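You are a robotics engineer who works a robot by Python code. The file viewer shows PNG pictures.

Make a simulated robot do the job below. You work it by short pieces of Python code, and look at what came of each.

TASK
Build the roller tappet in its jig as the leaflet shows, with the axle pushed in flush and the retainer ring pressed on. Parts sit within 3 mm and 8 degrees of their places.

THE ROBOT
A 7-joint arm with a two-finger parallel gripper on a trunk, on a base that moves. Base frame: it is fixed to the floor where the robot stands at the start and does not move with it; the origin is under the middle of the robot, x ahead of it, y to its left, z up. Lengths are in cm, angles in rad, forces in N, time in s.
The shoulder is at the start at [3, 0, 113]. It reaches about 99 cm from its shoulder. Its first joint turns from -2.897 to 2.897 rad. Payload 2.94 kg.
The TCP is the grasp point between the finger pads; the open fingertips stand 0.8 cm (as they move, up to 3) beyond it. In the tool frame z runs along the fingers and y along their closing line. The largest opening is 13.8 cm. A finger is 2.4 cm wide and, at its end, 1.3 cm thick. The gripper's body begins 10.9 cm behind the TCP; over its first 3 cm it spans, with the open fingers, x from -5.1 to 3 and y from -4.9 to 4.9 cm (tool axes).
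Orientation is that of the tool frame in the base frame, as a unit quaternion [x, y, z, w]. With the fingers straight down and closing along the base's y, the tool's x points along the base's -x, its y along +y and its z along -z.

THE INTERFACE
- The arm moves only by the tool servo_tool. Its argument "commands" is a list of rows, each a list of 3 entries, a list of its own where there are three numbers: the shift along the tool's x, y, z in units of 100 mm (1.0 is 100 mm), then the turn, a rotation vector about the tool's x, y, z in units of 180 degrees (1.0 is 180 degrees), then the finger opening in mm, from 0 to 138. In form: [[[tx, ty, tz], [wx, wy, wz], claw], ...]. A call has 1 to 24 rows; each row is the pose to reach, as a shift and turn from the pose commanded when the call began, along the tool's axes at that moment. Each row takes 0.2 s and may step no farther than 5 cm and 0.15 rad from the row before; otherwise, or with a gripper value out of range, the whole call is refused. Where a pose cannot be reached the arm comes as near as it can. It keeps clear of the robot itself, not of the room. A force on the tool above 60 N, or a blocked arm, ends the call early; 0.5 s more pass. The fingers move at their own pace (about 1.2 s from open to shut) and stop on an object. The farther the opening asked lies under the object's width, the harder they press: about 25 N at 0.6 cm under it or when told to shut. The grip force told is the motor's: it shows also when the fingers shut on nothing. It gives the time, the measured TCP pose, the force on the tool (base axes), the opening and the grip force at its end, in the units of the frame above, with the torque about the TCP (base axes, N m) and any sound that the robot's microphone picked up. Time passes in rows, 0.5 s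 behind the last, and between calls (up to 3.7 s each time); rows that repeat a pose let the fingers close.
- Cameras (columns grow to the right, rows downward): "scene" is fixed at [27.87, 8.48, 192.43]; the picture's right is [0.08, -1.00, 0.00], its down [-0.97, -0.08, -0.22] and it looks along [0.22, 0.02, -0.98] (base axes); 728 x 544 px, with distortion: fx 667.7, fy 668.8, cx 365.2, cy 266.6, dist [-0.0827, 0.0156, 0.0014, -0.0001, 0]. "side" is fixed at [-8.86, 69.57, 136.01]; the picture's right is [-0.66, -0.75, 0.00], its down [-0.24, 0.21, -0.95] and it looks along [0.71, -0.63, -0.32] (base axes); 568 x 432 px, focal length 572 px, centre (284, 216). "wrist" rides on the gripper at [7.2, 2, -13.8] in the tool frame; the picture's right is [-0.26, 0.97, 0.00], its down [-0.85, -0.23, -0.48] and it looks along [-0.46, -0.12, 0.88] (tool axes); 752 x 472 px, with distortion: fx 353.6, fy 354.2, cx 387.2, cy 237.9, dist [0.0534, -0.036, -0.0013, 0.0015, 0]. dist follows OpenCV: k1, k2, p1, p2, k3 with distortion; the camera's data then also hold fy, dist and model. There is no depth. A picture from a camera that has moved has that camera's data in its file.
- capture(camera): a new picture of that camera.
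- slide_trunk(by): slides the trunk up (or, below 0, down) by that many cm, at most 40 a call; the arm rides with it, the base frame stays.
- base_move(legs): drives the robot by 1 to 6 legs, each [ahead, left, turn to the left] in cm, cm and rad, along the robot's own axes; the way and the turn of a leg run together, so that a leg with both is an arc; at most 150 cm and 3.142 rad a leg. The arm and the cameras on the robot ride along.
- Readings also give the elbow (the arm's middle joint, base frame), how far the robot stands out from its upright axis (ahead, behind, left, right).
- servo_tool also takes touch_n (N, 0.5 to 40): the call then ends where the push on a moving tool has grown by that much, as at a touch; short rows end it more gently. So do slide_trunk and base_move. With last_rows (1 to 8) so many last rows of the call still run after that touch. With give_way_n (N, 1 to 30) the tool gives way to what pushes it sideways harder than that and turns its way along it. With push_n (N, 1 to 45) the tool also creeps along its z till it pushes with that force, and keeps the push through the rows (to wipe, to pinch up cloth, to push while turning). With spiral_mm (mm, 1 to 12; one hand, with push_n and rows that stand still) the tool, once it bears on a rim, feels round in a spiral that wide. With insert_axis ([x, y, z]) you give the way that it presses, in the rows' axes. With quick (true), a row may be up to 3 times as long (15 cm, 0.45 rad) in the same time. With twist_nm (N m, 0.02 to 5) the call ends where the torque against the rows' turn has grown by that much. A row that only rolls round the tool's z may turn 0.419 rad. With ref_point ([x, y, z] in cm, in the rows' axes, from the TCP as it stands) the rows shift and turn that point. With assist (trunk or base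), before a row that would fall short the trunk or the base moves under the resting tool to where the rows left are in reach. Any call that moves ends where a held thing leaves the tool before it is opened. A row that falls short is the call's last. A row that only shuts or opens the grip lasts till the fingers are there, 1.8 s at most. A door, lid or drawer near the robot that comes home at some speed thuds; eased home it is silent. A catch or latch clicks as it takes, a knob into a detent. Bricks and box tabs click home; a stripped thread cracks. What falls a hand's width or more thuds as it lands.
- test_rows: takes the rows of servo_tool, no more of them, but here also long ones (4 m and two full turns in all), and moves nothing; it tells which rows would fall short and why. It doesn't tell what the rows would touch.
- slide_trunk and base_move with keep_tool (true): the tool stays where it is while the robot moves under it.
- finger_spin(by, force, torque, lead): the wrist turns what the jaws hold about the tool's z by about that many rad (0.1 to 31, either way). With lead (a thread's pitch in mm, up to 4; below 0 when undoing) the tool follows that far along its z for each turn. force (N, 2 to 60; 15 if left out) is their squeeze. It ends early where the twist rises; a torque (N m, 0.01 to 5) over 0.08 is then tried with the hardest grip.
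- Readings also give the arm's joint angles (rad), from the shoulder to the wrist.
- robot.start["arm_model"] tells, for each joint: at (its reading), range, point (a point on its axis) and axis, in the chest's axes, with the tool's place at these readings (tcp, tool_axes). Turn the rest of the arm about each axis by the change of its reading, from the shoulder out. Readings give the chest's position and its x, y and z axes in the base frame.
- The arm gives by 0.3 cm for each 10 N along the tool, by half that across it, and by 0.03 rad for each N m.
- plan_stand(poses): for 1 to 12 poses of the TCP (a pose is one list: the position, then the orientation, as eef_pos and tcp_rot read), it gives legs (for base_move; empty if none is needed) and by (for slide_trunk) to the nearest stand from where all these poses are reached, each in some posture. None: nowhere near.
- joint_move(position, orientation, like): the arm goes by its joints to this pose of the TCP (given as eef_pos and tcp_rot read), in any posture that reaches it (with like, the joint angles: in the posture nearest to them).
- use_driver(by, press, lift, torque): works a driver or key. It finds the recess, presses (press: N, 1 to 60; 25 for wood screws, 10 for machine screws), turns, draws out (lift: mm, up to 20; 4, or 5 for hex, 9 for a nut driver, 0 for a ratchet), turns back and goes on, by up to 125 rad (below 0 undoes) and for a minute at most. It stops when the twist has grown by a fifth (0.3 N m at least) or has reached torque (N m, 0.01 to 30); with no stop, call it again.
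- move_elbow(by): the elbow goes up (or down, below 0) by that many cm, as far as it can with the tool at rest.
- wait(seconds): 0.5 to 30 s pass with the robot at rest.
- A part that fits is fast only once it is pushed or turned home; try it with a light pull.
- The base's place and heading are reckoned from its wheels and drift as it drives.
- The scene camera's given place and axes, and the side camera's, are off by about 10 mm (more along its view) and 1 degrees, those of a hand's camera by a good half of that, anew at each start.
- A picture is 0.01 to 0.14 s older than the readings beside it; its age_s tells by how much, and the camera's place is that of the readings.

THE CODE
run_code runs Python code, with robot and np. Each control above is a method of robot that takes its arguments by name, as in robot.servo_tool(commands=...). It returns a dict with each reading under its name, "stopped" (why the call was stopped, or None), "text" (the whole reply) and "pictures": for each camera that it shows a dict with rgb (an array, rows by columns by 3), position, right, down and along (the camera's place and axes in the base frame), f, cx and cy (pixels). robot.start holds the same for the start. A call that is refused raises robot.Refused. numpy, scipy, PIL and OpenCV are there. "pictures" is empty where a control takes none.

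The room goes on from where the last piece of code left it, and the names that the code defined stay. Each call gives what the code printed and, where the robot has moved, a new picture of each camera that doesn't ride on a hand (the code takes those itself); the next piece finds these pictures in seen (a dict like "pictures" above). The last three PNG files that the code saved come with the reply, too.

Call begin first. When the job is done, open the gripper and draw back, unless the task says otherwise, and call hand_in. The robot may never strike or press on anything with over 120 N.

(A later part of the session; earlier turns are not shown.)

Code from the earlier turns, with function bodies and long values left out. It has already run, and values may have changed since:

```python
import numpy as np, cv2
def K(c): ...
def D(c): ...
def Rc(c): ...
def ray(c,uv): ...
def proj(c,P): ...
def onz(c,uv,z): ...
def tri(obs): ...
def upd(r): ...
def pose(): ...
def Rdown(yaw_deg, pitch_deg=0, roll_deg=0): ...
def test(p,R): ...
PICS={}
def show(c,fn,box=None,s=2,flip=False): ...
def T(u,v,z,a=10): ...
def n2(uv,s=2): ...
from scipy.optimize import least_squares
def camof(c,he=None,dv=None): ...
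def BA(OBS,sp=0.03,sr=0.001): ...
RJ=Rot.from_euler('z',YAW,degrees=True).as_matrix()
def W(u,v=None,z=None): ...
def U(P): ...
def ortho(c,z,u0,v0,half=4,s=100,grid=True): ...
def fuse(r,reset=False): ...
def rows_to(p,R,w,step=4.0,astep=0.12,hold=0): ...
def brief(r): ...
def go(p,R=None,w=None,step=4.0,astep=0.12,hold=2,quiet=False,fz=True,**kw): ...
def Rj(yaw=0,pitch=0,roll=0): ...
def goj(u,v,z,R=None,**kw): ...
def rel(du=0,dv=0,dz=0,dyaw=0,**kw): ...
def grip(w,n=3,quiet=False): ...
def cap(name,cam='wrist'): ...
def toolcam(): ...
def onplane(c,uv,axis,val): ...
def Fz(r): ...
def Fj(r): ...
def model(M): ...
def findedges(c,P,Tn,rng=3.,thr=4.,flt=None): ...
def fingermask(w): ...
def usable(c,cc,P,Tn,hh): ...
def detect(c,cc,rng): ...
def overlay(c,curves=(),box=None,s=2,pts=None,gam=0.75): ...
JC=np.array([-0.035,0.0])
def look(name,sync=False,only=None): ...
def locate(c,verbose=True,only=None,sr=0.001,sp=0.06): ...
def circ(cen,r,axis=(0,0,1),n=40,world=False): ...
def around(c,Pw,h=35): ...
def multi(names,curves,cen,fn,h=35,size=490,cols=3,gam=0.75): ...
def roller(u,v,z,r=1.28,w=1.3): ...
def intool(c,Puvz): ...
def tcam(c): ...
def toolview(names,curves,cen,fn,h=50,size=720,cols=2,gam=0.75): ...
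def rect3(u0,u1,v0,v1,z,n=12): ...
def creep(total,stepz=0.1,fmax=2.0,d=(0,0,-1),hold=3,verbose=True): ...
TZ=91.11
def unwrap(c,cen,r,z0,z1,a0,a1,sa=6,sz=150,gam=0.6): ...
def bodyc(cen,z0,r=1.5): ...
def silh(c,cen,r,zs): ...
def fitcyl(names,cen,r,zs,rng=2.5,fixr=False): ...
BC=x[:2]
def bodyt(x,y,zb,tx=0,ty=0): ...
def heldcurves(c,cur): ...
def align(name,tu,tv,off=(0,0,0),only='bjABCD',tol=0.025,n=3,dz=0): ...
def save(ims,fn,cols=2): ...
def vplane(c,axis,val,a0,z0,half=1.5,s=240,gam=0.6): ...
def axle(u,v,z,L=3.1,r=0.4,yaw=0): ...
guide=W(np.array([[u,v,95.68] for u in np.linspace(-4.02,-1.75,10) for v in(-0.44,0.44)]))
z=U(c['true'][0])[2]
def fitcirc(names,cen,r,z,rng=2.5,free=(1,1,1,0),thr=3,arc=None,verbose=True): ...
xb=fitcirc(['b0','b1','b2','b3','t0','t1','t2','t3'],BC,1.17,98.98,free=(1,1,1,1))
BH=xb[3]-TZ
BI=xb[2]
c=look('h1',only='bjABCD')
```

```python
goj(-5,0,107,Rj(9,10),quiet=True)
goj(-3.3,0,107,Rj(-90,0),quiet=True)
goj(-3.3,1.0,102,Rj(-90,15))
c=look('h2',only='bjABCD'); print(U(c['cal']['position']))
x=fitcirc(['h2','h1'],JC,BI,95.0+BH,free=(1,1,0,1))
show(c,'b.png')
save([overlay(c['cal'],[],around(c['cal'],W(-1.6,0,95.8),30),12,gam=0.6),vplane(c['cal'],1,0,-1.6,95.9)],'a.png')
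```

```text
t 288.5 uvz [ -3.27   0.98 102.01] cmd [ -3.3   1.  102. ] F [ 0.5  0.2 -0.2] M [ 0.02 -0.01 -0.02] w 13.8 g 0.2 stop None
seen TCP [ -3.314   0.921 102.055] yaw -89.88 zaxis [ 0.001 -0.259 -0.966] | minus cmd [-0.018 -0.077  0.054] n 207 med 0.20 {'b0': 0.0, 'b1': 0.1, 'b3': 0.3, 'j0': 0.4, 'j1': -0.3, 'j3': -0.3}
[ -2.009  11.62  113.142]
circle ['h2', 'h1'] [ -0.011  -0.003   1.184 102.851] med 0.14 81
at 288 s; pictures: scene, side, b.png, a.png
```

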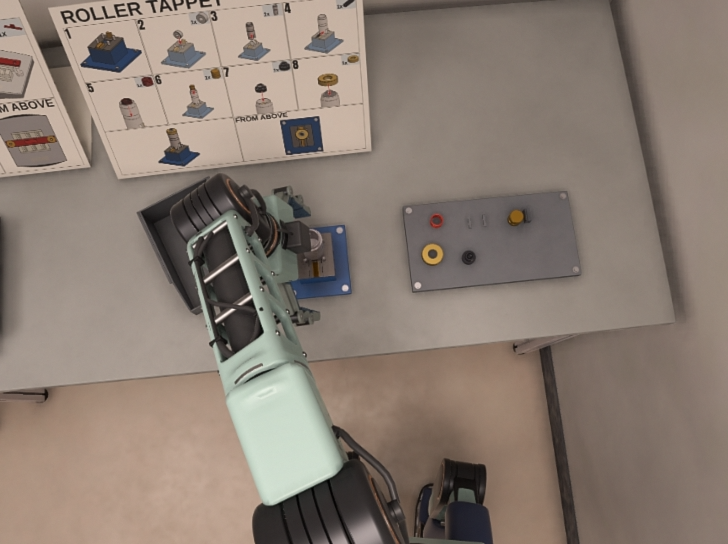

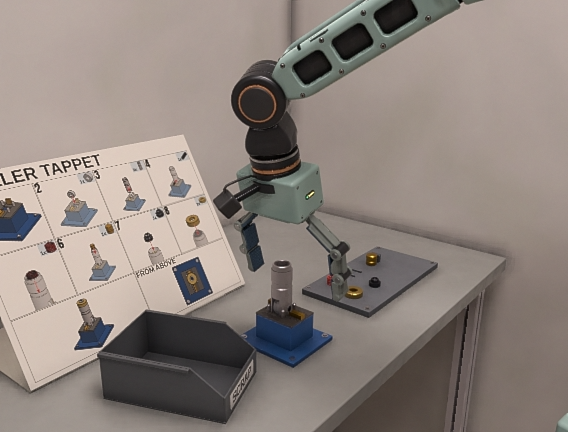

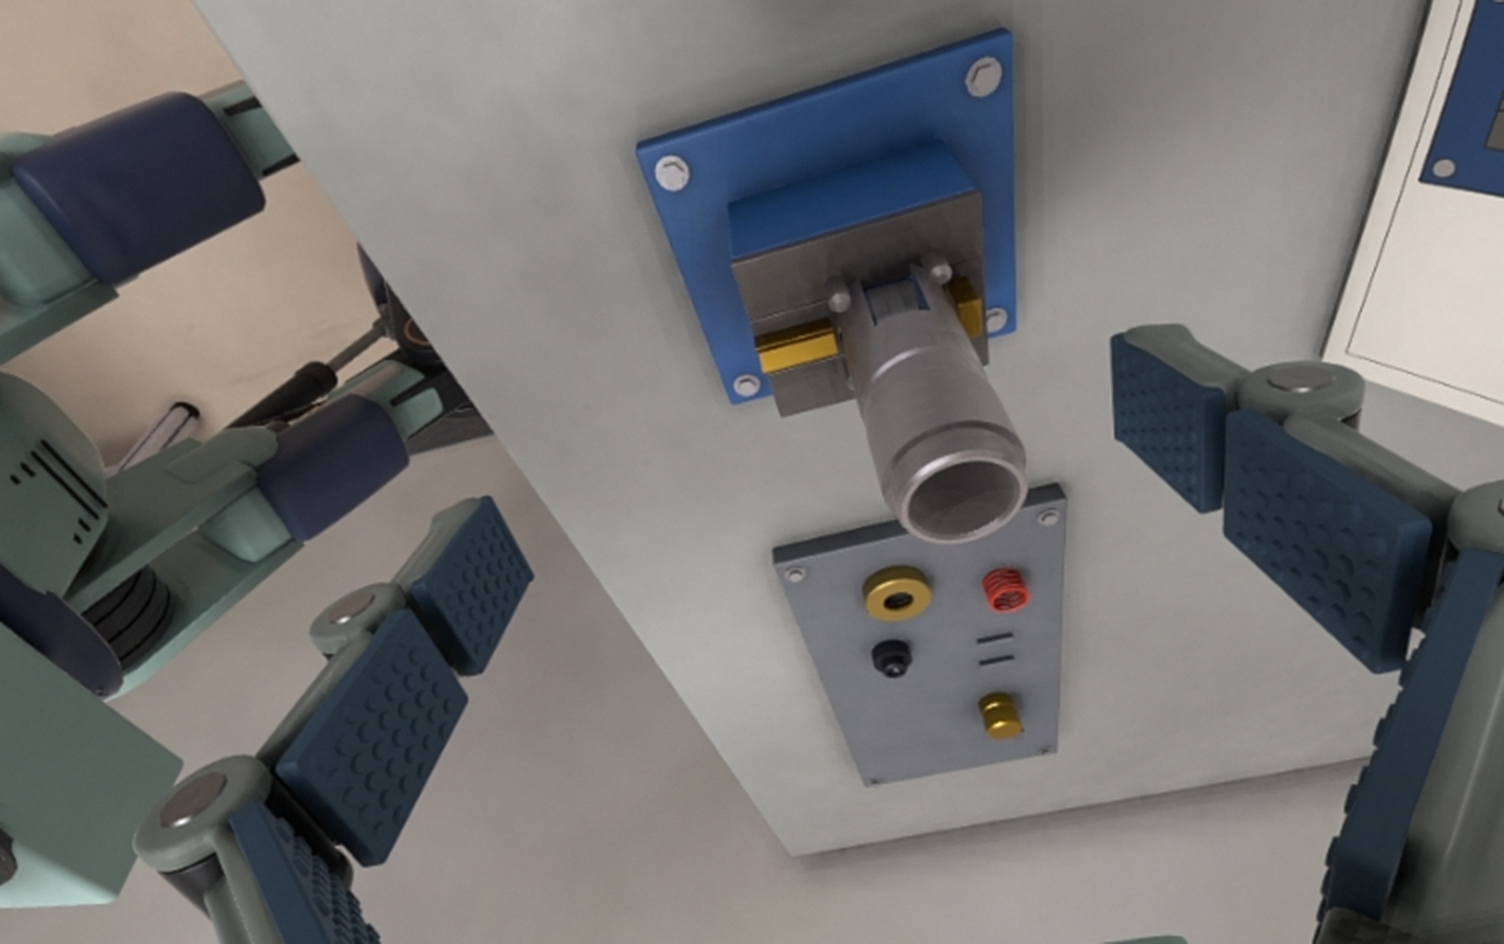

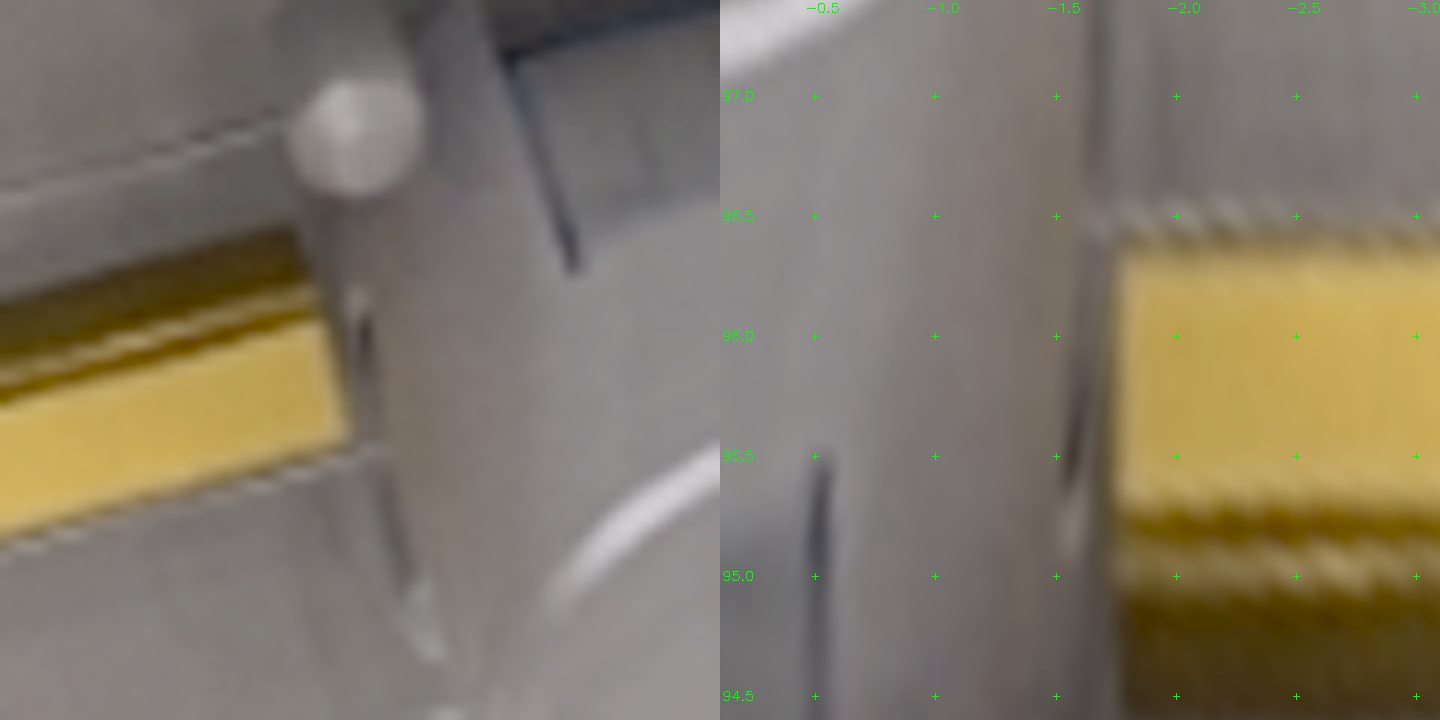

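```python
goj(-3.3,0,108,Rj(-90,0),quiet=True)
goj(2,-14,108,Rj(-20,0),w=40,quiet=True)
goj(3.6,-19.5,99,Rj(0,0))
c=look('s0',sync=True)
P,res=tri([(PICS['t0']['cal'],n2((873,434))),(PICS['t1']['cal'],n2((989,630))),(PICS['r0']['cal'],n2((756,161))),(PICS['touch10']['cal'],n2((1153,566))),(PICS['t3']['cal'],n2((885,566)))]); print('spring top',U(P),res); SP=U(P)
P,res=tri([(PICS['t0']['cal'],n2((716,307))),(PICS['t1']['cal'],n2((881,472))),(PICS['r0']['cal'],n2((601,361))),(PICS['touch10']['cal'],n2((949,387))),(PICS['t3']['cal'],n2((933,411))),(PICS['t4']['cal'],n2((764,164)))]); print('cap top',U(P),res); CP=U(P)
multi(['s0','r2','touch10','h0','t1','j3'],[circ(SP,0.95),circ((*SP[:2],TZ),0.95)],W(SP-[0,0,0.7]),'a.png',h=32)
multi(['s0','r2','touch10','t5','t1','j3'],[circ(CP,0.6),circ((*CP[:2],TZ),1.05),circ((*CP[:2],TZ+0.8),1.05)],W(CP-[0,0,0.7]),'b.png',h=32,gam=0.5)
```

```text
t 293.4 uvz [  3.59 -19.53  98.87] cmd [  3.6  -19.5   98.98] F [ 0.4 -0.1 -1. ] M [0.   0.   0.01] w 3.99 g 0.1 stop None
seen TCP [  3.537 -19.575  98.898] yaw 0.11 zaxis [ 0.001  0.002 -1.   ] | minus cmd [-0.062 -0.071 -0.087] n 151 med 0.19 {'b0': 0.2, 'b1': 0.1, 't0': -0.2, 't1': 0.3, 't2': -0.2, 't3': 0.5}
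spring top [  3.767 -19.502  92.376] [array([ 0.3, -0.1]), array([-0.4, -0.1]), array([-0.5, -0.1]), array([-0.7, -0.3]), array([-0.2,  0.5])]
cap top [ -2.635 -23.823  92.415] [array([0.8, 0.1]), array([-0.2, -0. ]), array([ 0.1, -0.3]), array([-0.8, -0.7]), array([0.3, 0.6]), array([-0.4,  1.2])]
at 293 s; pictures: scene, side, a.png, b.png
```

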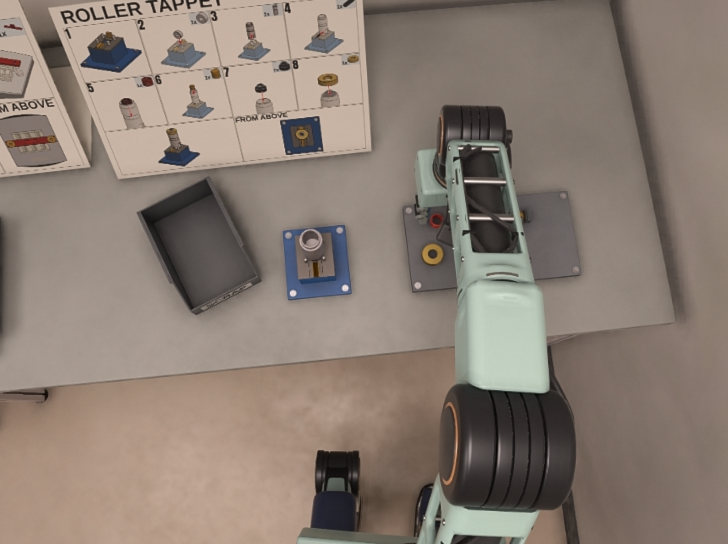

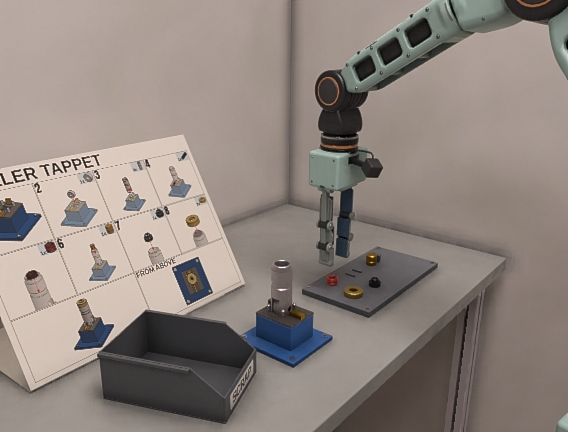

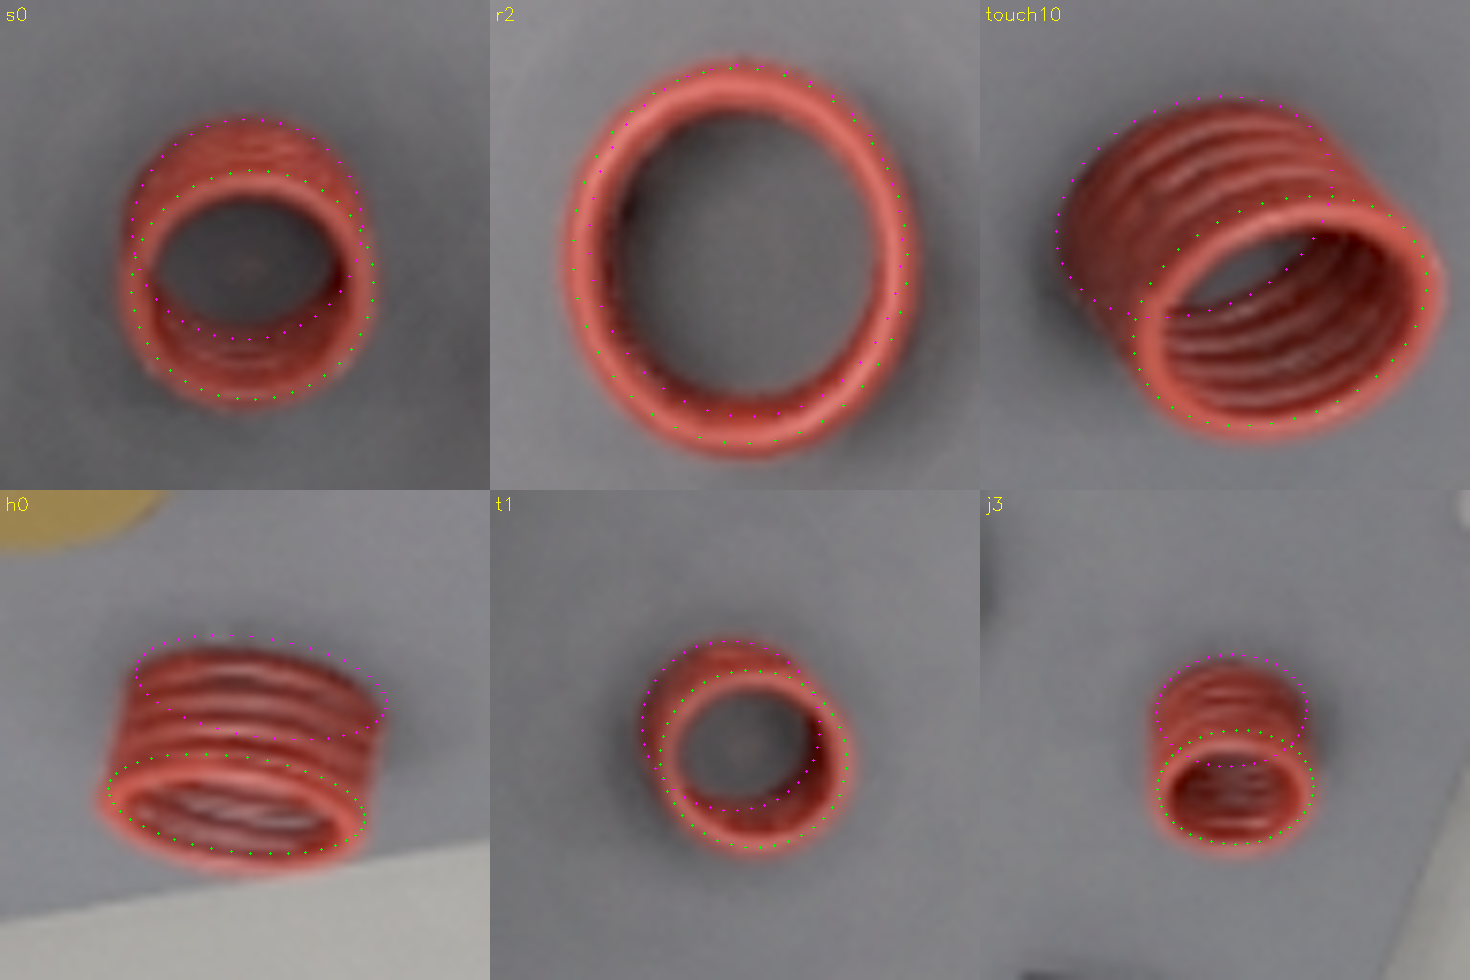

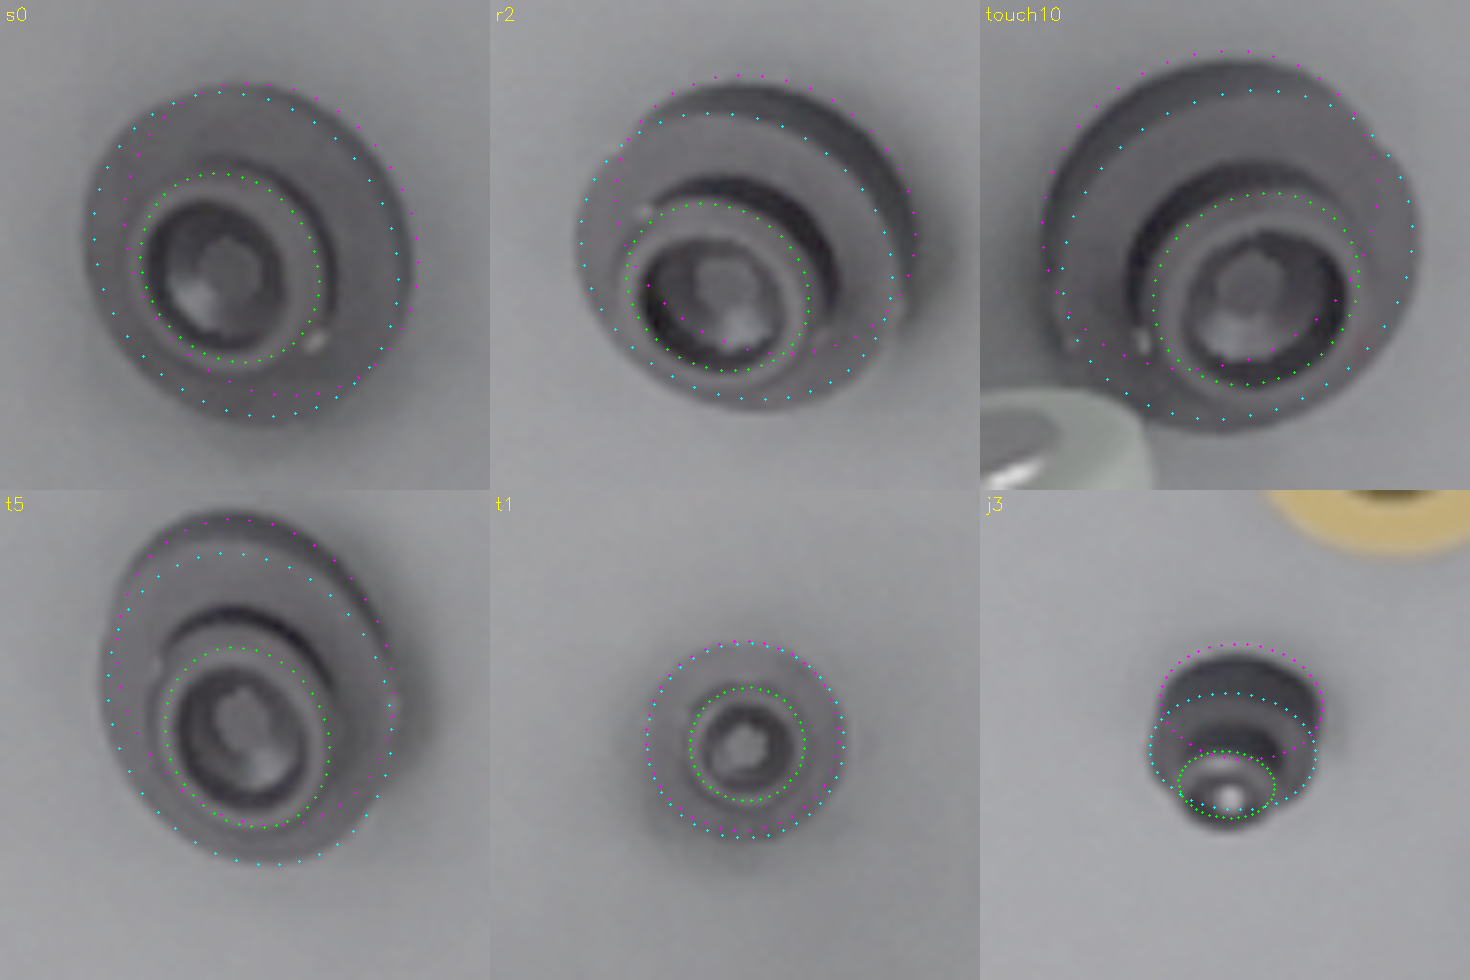

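```python
SP=np.array([3.77,-19.51])
goj(*SP,96,Rj(0),w=30,step=0.8,fz=False)
c=align('s1',*SP,only='tEFGH',tol=0.04,n=2)
rel(dz=94.78-U(c['true'][0])[2],step=0.3)
c=look('s2',only='tEFGH'); x=fitcirc(['s2'],SP,1.02,92.44,free=(1,1,1,0)); print(intool(c,(*x[:2],TZ)))
multi(['s1','s2'],[circ((*SP,92.44),1.02),circ((*SP,TZ+.12),1.02)],W(*SP,92),'a.png',h=55,size=720,cols=2)
```

```text
t 294.7 uvz [  3.87 -19.46  96.15] cmd [  3.77 -19.51  96.  ] F [ 0.2 -0.2 -0.4] M [0.01 0.01 0.01] w 2.98 g 0.0 stop None
seen TCP [  3.785 -19.409  96.01 ] yaw 0.03 zaxis [ 0.001  0.001 -1.   ] | minus cmd [0.015 0.101 0.01 ] n 85 med 0.32 {'t0': -0.1, 't1': 0.5, 't2': -0.1, 't3': 0.8}
  part at [  3.785 -19.409  96.01 ] err [-0.015 -0.101]
seen TCP [  3.785 -19.502  96.023] yaw 0.07 zaxis [ 0.     0.002 -1.   ] | minus cmd [0.03  0.109 0.023] n 90 med 0.30 {'t0': -0.2, 't1': 0.4, 't2': -0.2, 't3': 0.8}
  part at [  3.785 -19.502  96.023] err [-0.015 -0.008]
t 296.9 uvz [  3.71 -19.55  94.84] cmd [  3.76 -19.61  94.76] F [-0.1  0.2  0.3] M [-0.01  0.    0.02] w 2.98 g 0.1 stop None
seen TCP [  3.806 -19.539  94.78 ] yaw 0.06 zaxis [ 0.     0.002 -1.   ] | minus cmd [0.051 0.072 0.023] n 81 med 0.17 {'t0': -0.0, 't1': 0.2, 't2': -0.1, 't3': 1.6}
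circle ['s2'] [  3.82  -19.522   0.982  92.44 ] med 0.14 39
[-0.012  0.011  3.67 ]
at 297 s; pictures: scene, side, a.png
```

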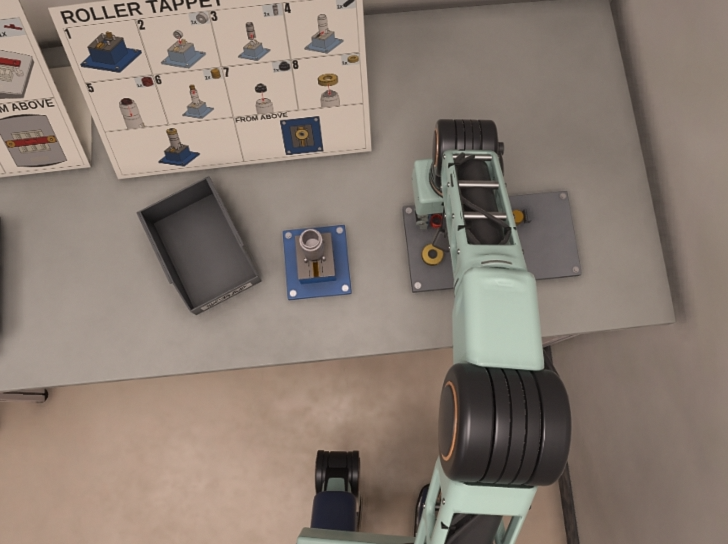

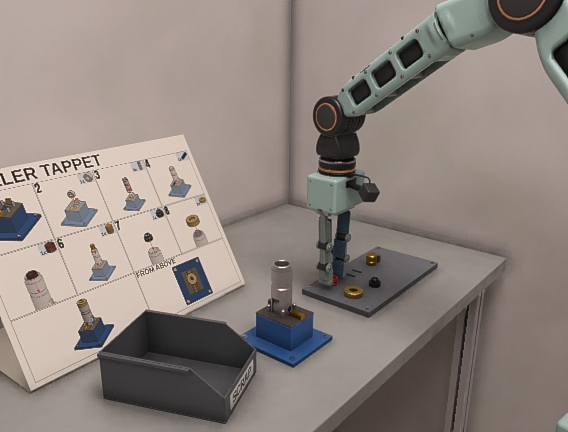

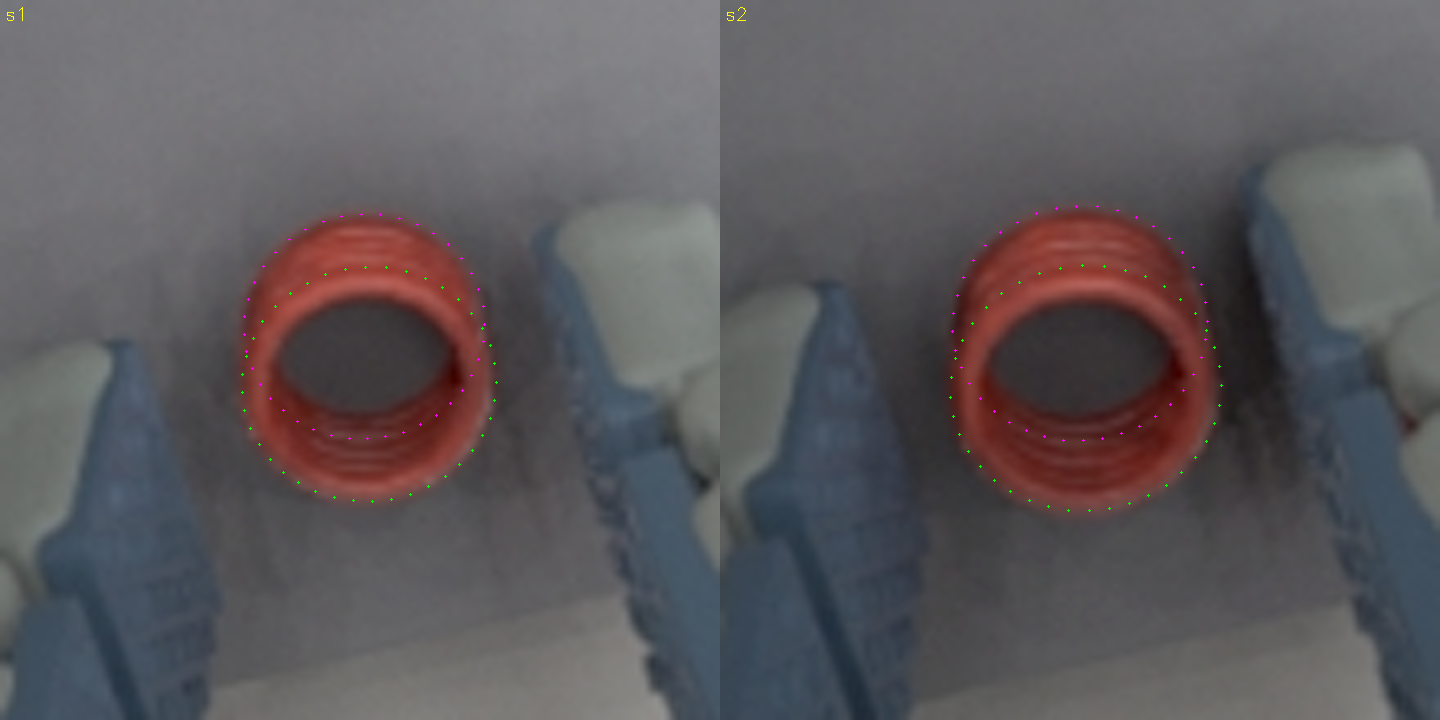

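```python
grip(24); grip(17.5,n=5)
c=look('s3',only='tEFGH'); st=intool(c,(3.80,-19.52,TZ)); print(st)
rel(dz=0.6,step=0.2); rel(dz=4,step=1.5)
c=look('s4',only='tEFGH')
spt=[circ([st[0],0,st[2]-0.12],1.0,world=True),circ([st[0],0,st[2]-1.36],1.0,world=True)]
toolview(['s3','s4'],spt,[0,0,3],'a.png',h=50)
```

```text
t 297.9 uvz [  3.72 -19.54  94.84] cmd [  3.76 -19.61  94.76] F [ 0.1 -0.1  0.1] M [ 0.01 -0.01  0.03] w 2.42 g 0.0 stop None
t 299.3 uvz [  3.72 -19.54  94.85] cmd [  3.76 -19.61  94.76] F [-0.   0.1  0.2] M [-0.03 -0.    0.03] w 2.04 g 9.2 stop None
seen TCP [  3.776 -19.525  94.793] yaw 0.08 zaxis [ 0.     0.002 -1.   ] | minus cmd [0.021 0.086 0.035] n 88 med 0.37 {'t0': -0.0, 't1': 0.6, 't2': -0.2, 't3': 0.8}
[-0.022 -0.002  3.683]
t 300.4 uvz [  3.82 -19.62  95.37] cmd [  3.76 -19.61  95.36] F [-0.2 -0.2  0.2] M [-0.02  0.01 -0.01] w 2.04 g 9.5 stop None
t 301.6 uvz [  3.86 -19.58  99.46] cmd [  3.76 -19.61  99.36] F [-0.1  0.5  0.9] M [ 0.01  0.02 -0.01] w 2.04 g 9.1 stop None
seen TCP [  3.846 -19.528  99.384] yaw 0.07 zaxis [-0.     0.002 -1.   ] | minus cmd [0.091 0.083 0.027] n 99 med 0.26 {'t0': -0.2, 't1': 0.3, 't2': -0.3, 't3': 0.3}
at 302 s; pictures: scene, side, a.png
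```

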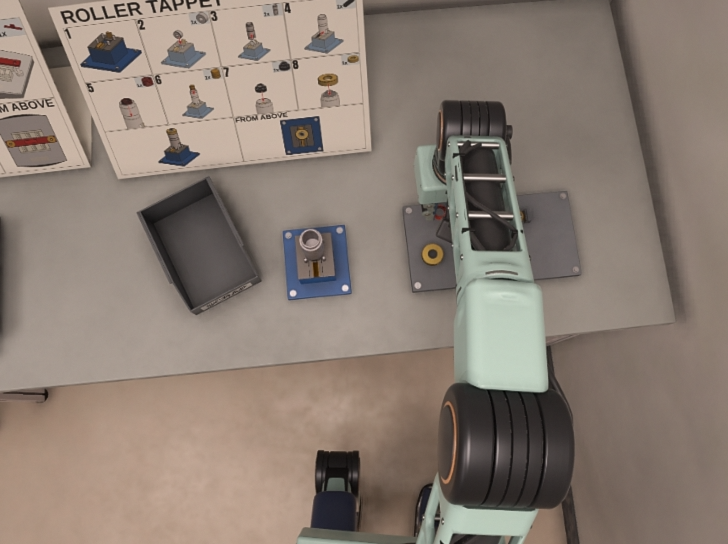

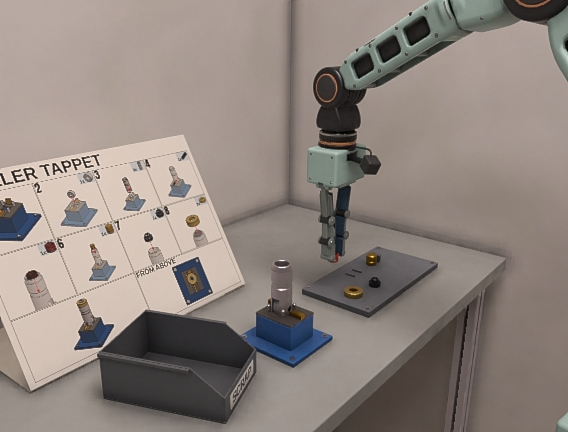

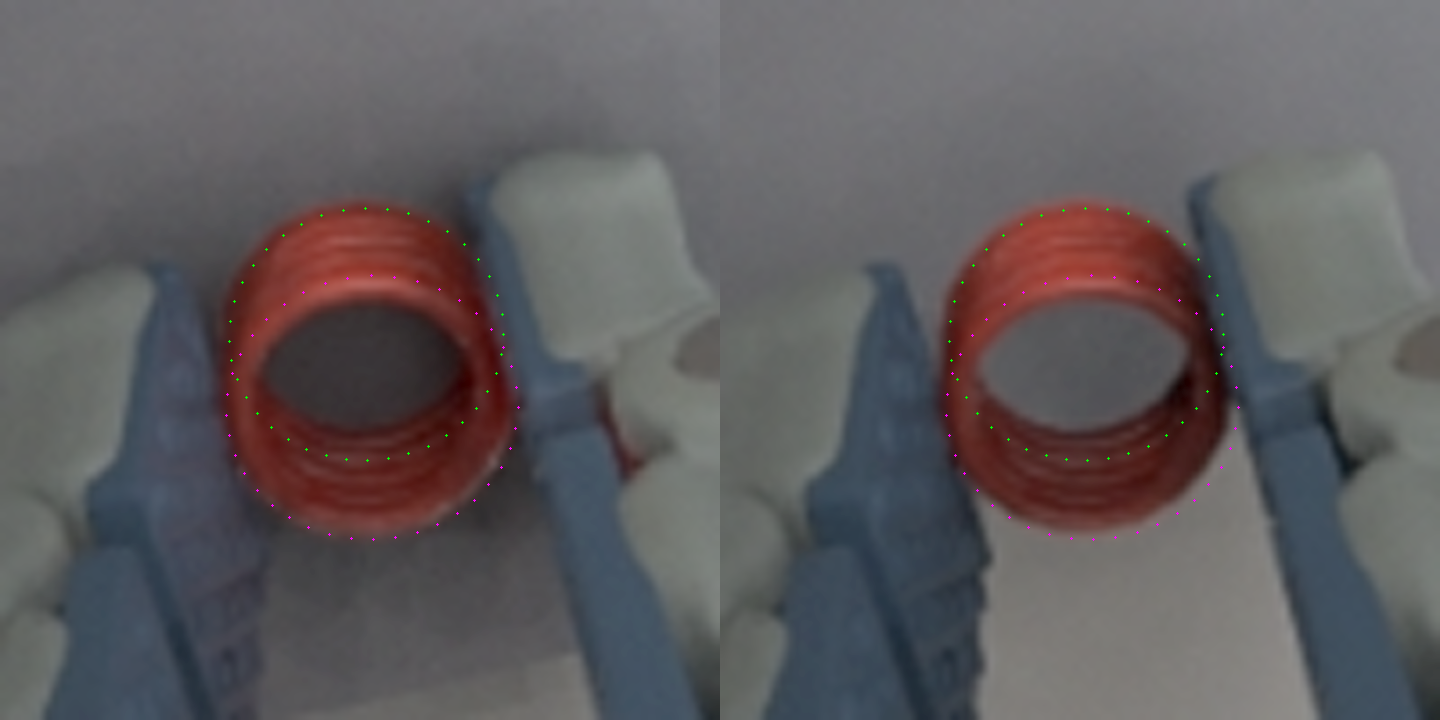

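```python
BT=102.85; BJ=np.array([-0.01,0.0])
goj(2,-16,110,Rj(0),quiet=True)
goj(*BJ,110,Rj(0),step=3)
c=look('s5',sync=True,only='bjABCD')
goj(*BJ,107.0,Rj(0),step=0.6,fz=False)
c=align('s6',*BJ,(0.02,-0.02,3.68),n=3,tol=0.04)
rim=[circ((*BJ,BT),BI),circ((*BJ,BT-0.1),1.42)]
multi(['s5','s6'],rim,W(*BJ,103),'a.png',h=55,size=720,cols=2)
```

```text
t 304.4 uvz [  0.07   0.05 110.04] cmd [ -0.     0.01 110.  ] F [-0.1  0.7 -0.2] M [-0.   -0.01 -0.02] w 2.04 g 8.6 stop None
seen TCP [  0.148   0.013 110.034] yaw -0.08 zaxis [ 0.001  0.002 -1.   ] | minus cmd [0.148 0.007 0.029] n 211 med 0.11 {'b0': -0.1, 'b1': -1.3, 'b2': -0.1, 'j0': 0.1, 'j1': 0.1, 'j2': 0.1}
t 306.0 uvz [ -0.04   0.15 106.98] cmd [ -0.01  -0.   107.  ] F [-0.1  0.2 -0.2] M [ 0.01 -0.01  0.01] w 2.04 g 9.8 stop None
seen TCP [ -0.048   0.064 106.971] yaw -0.06 zaxis [ 0.001  0.001 -1.   ] | minus cmd [-0.038  0.064 -0.029] n 173 med 0.11 {'b0': -0.1, 'b1': -0.2, 'b2': -0.1, 'j0': 0.0, 'j1': -0.1, 'j2': 0.0}
  part at [ -0.066   0.048 103.291] err [ 0.056 -0.048]
seen TCP [ -0.046   0.068 106.986] yaw -0.05 zaxis [ 0.001  0.001 -1.   ] | minus cmd [-0.091  0.116 -0.014] n 171 med 0.09 {'b0': -0.1, 'b1': -0.2, 'b2': -0.1, 'j0': -0.0, 'j1': 0.3, 'j2': 0.1}
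  part at [ -0.063   0.052 103.306] err [ 0.053 -0.052]
seen TCP [  0.058  -0.05  106.986] yaw -0.06 zaxis [-0.     0.001 -1.   ] | minus cmd [-0.041  0.05  -0.014] n 175 med 0.12 {'b0': -0.1, 'b1': -0.9, 'b2': -0.1, 'j0': -0.0, 'j1': 0.7, 'j2': 0.0}
  part at [  0.037  -0.066 103.306] err [-0.047  0.066]
at 307 s; pictures: scene, side, a.png
```

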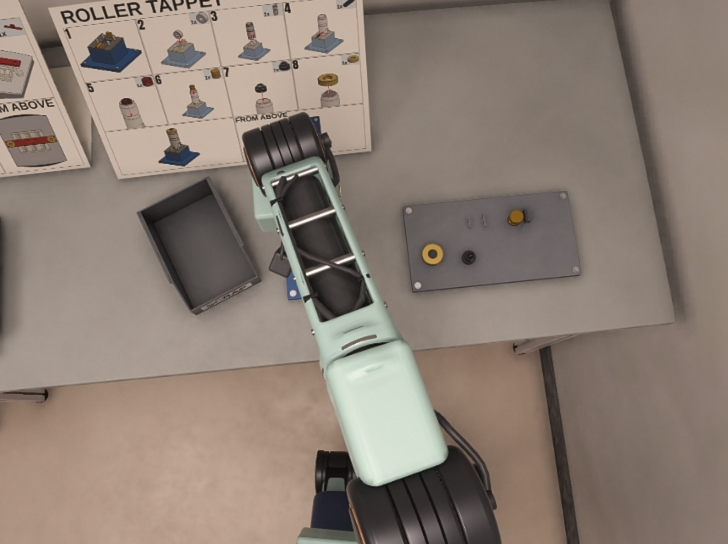

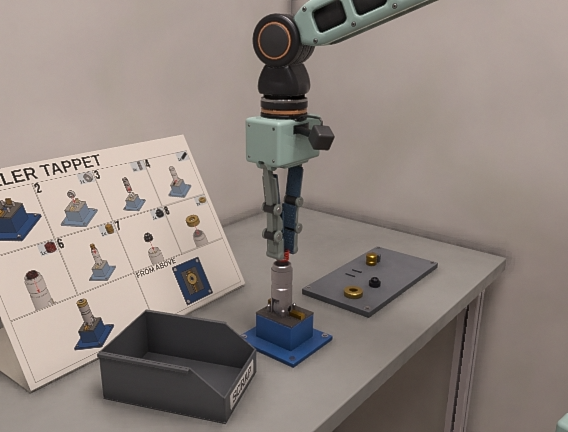

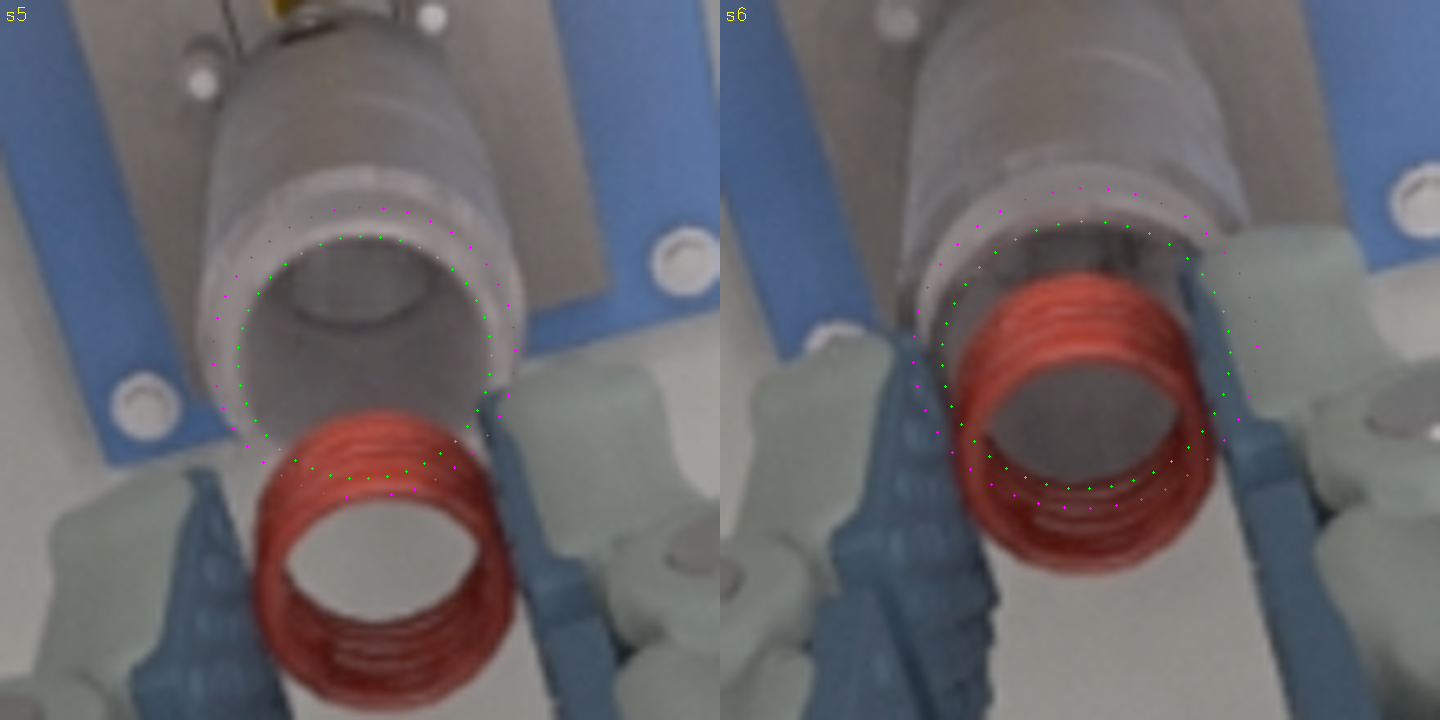

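```python
def partat(c,off): p,R=c['true']; return U(p+R@np.array(off,float))
rel(du=-0.04,dv=0.04,dz=-0.3,step=0.15)
c=look('s7',only='bjABCD'); print(partat(c,(0.02,-0.02,3.68)))
r,hit=creep(0.7,0.1,fmax=1.2)
c=look('s8',only='bjABCD'); print(partat(c,(0.02,-0.02,3.68)))
multi(['s7','s8'],rim,W(*BJ,103),'a.png',h=55,size=720,cols=2)
```

```text
t 308.5 uvz [  0.02  -0.07 106.61] cmd [  0.06  -0.06 106.7 ] F [ 0.2 -0.3  0.1] M [ 0.03  0.   -0.01] w 2.04 g 9.3 stop None
seen TCP [  0.064  -0.045 106.697] yaw -0.04 zaxis [ 0.001  0.002 -1.   ] | minus cmd [ 0.005  0.015 -0.003] n 170 med 0.12 {'b0': -0.1, 'b1': 0.1, 'b2': -0.1, 'j0': 0.0, 'j1': 0.5, 'j2': 0.0}
[  0.046  -0.06  103.017]
t 309.4 uvz [  0.02   0.01 106.55] cmd [  0.06  -0.06 106.6 ] F [0.2 0.1 0.2] M [-0.02  0.   -0.01] w 2.04 g 9.9 stop None
t 310.3 uvz [  0.01  -0.04 106.51] cmd [  0.06  -0.06 106.5 ] F [ 0.1  0.2 -0.4] M [-0.03  0.01 -0.02] w 2.04 g 9.4 stop None
t 311.2 uvz [  0.19   0.01 106.34] cmd [  0.06  -0.06 106.4 ] F [ 0.  -0.   0.2] M [-0.01  0.03  0.  ] w 2.04 g 9.9 stop None
t 312.1 uvz [  0.12  -0.02 106.28] cmd [  0.06  -0.06 106.3 ] F [ 0.3 -0.4 -0. ] M [-0.   -0.02  0.01] w 2.04 g 9.4 stop None
t 313.0 uvz [  0.05   0.03 106.13] cmd [  0.06  -0.06 106.2 ] F [-0.1  0.  -0.3] M [-0.02 -0.03 -0.01] w 2.04 g 9.1 stop None
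t 313.9 uvz [  0.05   0.03 106.13] cmd [  0.06  -0.06 106.1 ] F [0.1 0.3 0.2] M [-0.03 -0.01  0.01] w 2.04 g 9.5 stop None
t 314.8 uvz [  0.02  -0.1  106.02] cmd [  0.06  -0.06 106.  ] F [0.3 0.1 0.1] M [ 0.   -0.03  0.  ] w 2.04 g 9.4 stop None
seen TCP [  0.062  -0.048 106.002] yaw -0.05 zaxis [ 0.     0.001 -1.   ] | minus cmd [0.003 0.012 0.002] n 168 med 0.15 {'b0': -0.1, 'b1': 0.9, 'b2': -0.1, 'j0': -0.1, 'j1': -1.2, 'j2': 0.0}
[  0.043  -0.062 102.322]
at 315 s; pictures: scene, side, a.png
```

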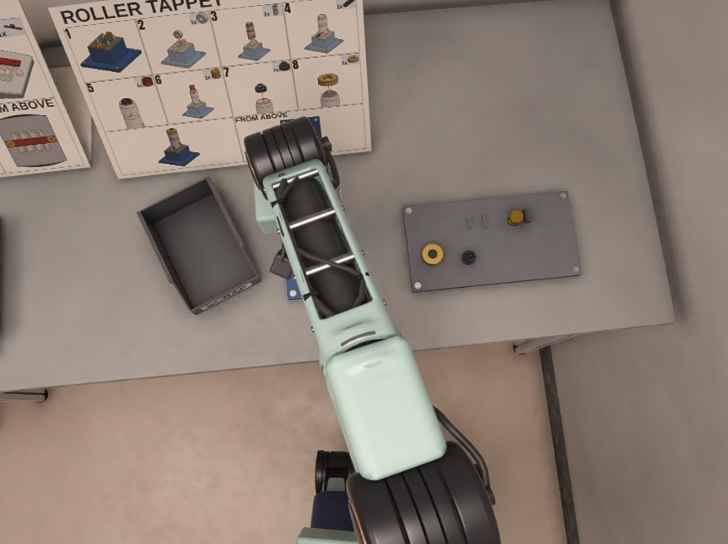

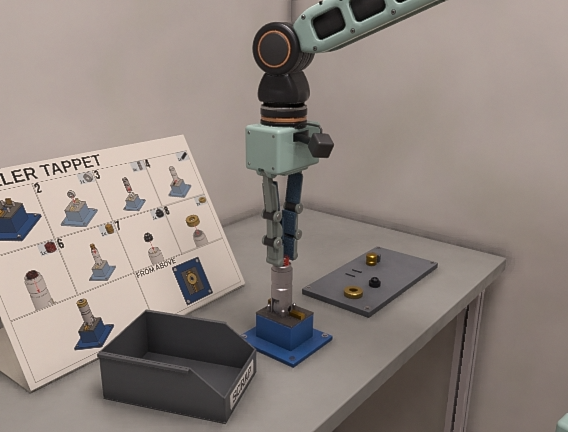

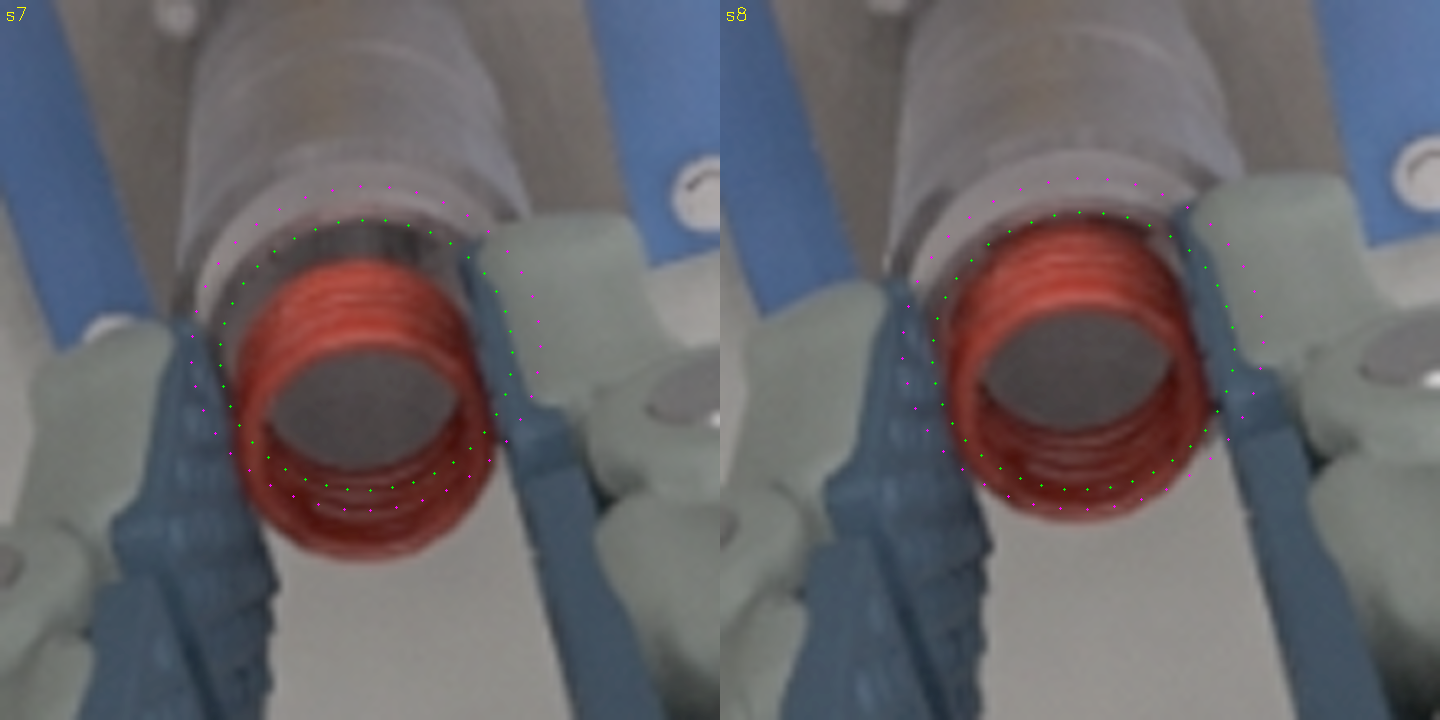

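```python
rel(dz=-0.08,du=-0.02,dv=0.02)
grip(25,n=5)
rel(dz=2,step=0.5)
goj(6,-1.0,107.5,Rj(0),w=70)
c=look('s9',only='bjABCD'); print(U(c['cal']['position']))
multi(['s9'],rim,W(*BJ,101),'a.png',h=45,size=900,cols=1,gam=0.6)
```

```text
t 315.5 uvz [ -0.03  -0.13 106.01] cmd [  0.04  -0.04 105.92] F [-0.  -0.2 -0.2] M [ 0.02 -0.04 -0.01] w 2.04 g 9.5 stop None
t 317.1 uvz [ -0.02  -0.09 106.03] cmd [  0.04  -0.04 105.92] F [-0.  -0.   0.1] M [ 0.04  0.02 -0.01] w 2.47 g 0.0 stop None
t 318.4 uvz [  0.18   0.08 107.88] cmd [  0.04  -0.04 107.92] F [-0.3  0.1 -0. ] M [ 0.02 -0.    0.02] w 2.47 g 0.0 stop None
t 319.5 uvz [  6.01  -1.05 107.56] cmd [  6.    -1.01 107.51] F [ 0.2 -0.1  0.1] M [-0.   -0.01  0.01] w 6.96 g 0.0 stop None
seen TCP [  5.971  -1.017 107.543] yaw -0.05 zaxis [-0.001 -0.003 -1.   ] | minus cmd [-0.03  -0.01   0.035] n 212 med 0.23 {'b0': -0.3, 'b1': -0.2, 'b2': -0.2, 'j0': 0.3, 'j1': 0.2, 'j2': 0.3, 'j3': 0.3}
[ -1.464   0.366 121.03 ]
at 320 s; pictures: scene, side, a.png
```

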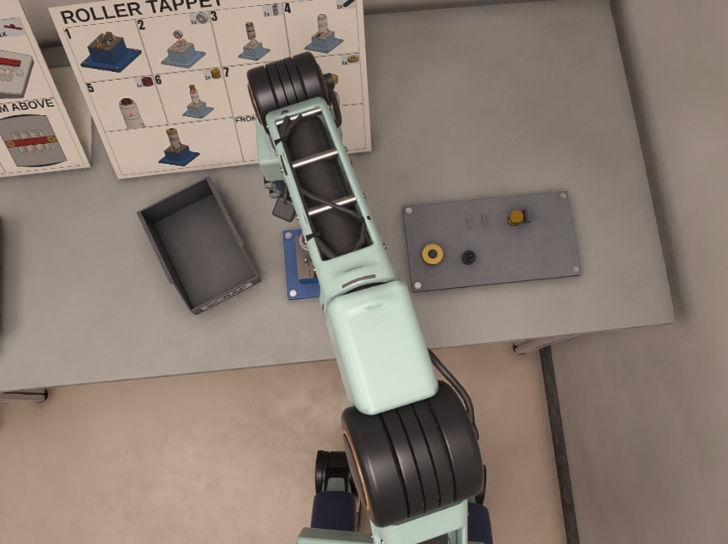

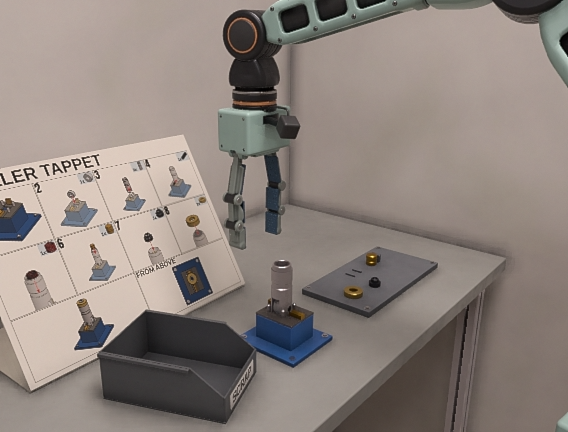

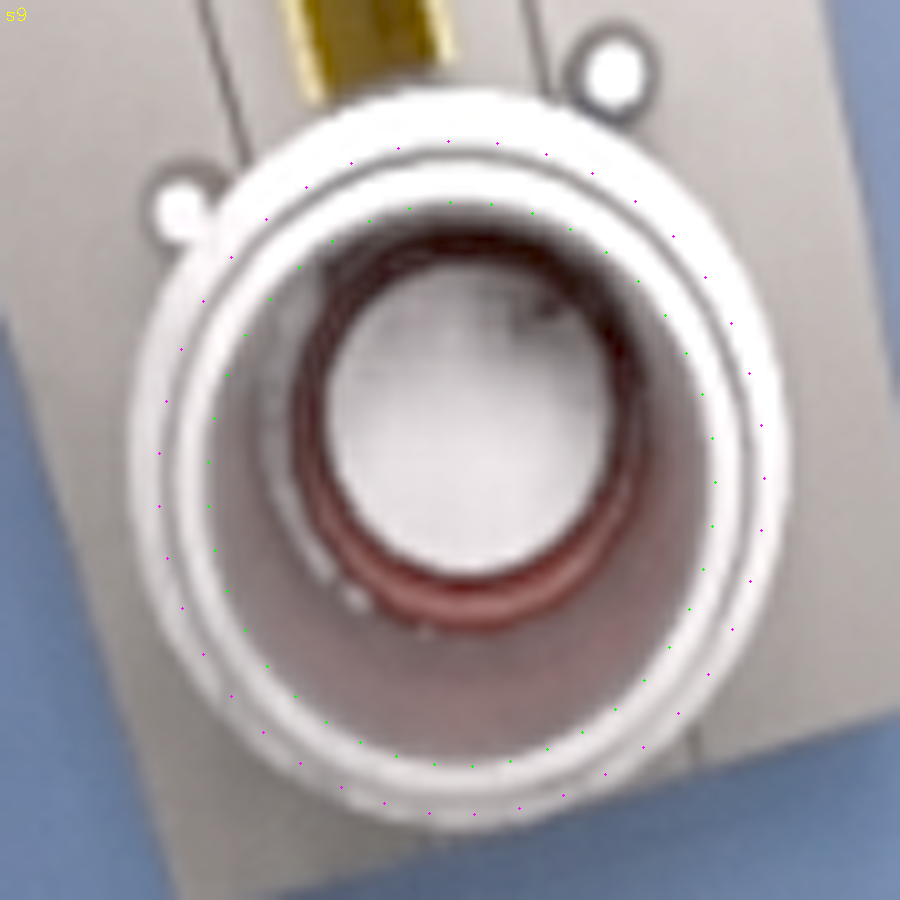

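```python
goj(2,-15,108,Rj(-45),w=34,quiet=True)
PL=np.array([2.87,-32.0])
goj(*PL,99,Rj(-90))
c=look('g0',sync=True,only='tEFGH')
x=fitcirc(['g0','b0','t1','t2','t3','t4','t5','a1'],PL,1.05,93.1,free=(1,1,1,1),arc=None)
y=fitcyl(['b0','b1','j0','j1','j4'],PL,1.1,np.arange(92.4,92.95,0.08))
multi(['g0','b0','b1','h2','j0','a1'],[circ((*x[:2],x[3]),x[2]),circ((*x[:2],TZ),1.1)],W(*PL,92.2),'a.png',h=36)
c=PICS['leaf3']; save([cv2.resize(c['rgb'][270:315,255:300][::-1,::-1],None,fx=14,fy=14,interpolation=cv2.INTER_CUBIC),cv2.resize(c['rgb'][225:270,310:355][::-1,::-1],None,fx=14,fy=14,interpolation=cv2.INTER_CUBIC)],'b.png')
```

```text
t 323.7 uvz [  2.8  -32.22  99.22] cmd [  2.86 -32.03  99.03] F [ 0.3 -0.2 -0.2] M [ 0.01  0.02 -0.01] w 3.35 g 0.1 stop None
seen TCP [  2.903 -32.058  99.145] yaw -90.17 zaxis [ 0.001 -0.002 -1.   ] | minus cmd [ 0.042 -0.032  0.119] n 79 med 0.31 {'t0': -0.3, 't1': 0.4, 't3': 0.2}
circle ['g0', 'b0', 't1', 't2', 't3', 't4', 't5', 'a1'] [  2.928 -32.032   1.072  93.014] med 0.29 355
cyl [  2.859 -31.995   1.05 ] med 0.18060642376993996 67
at 324 s; pictures: scene, side, a.png, b.png
```

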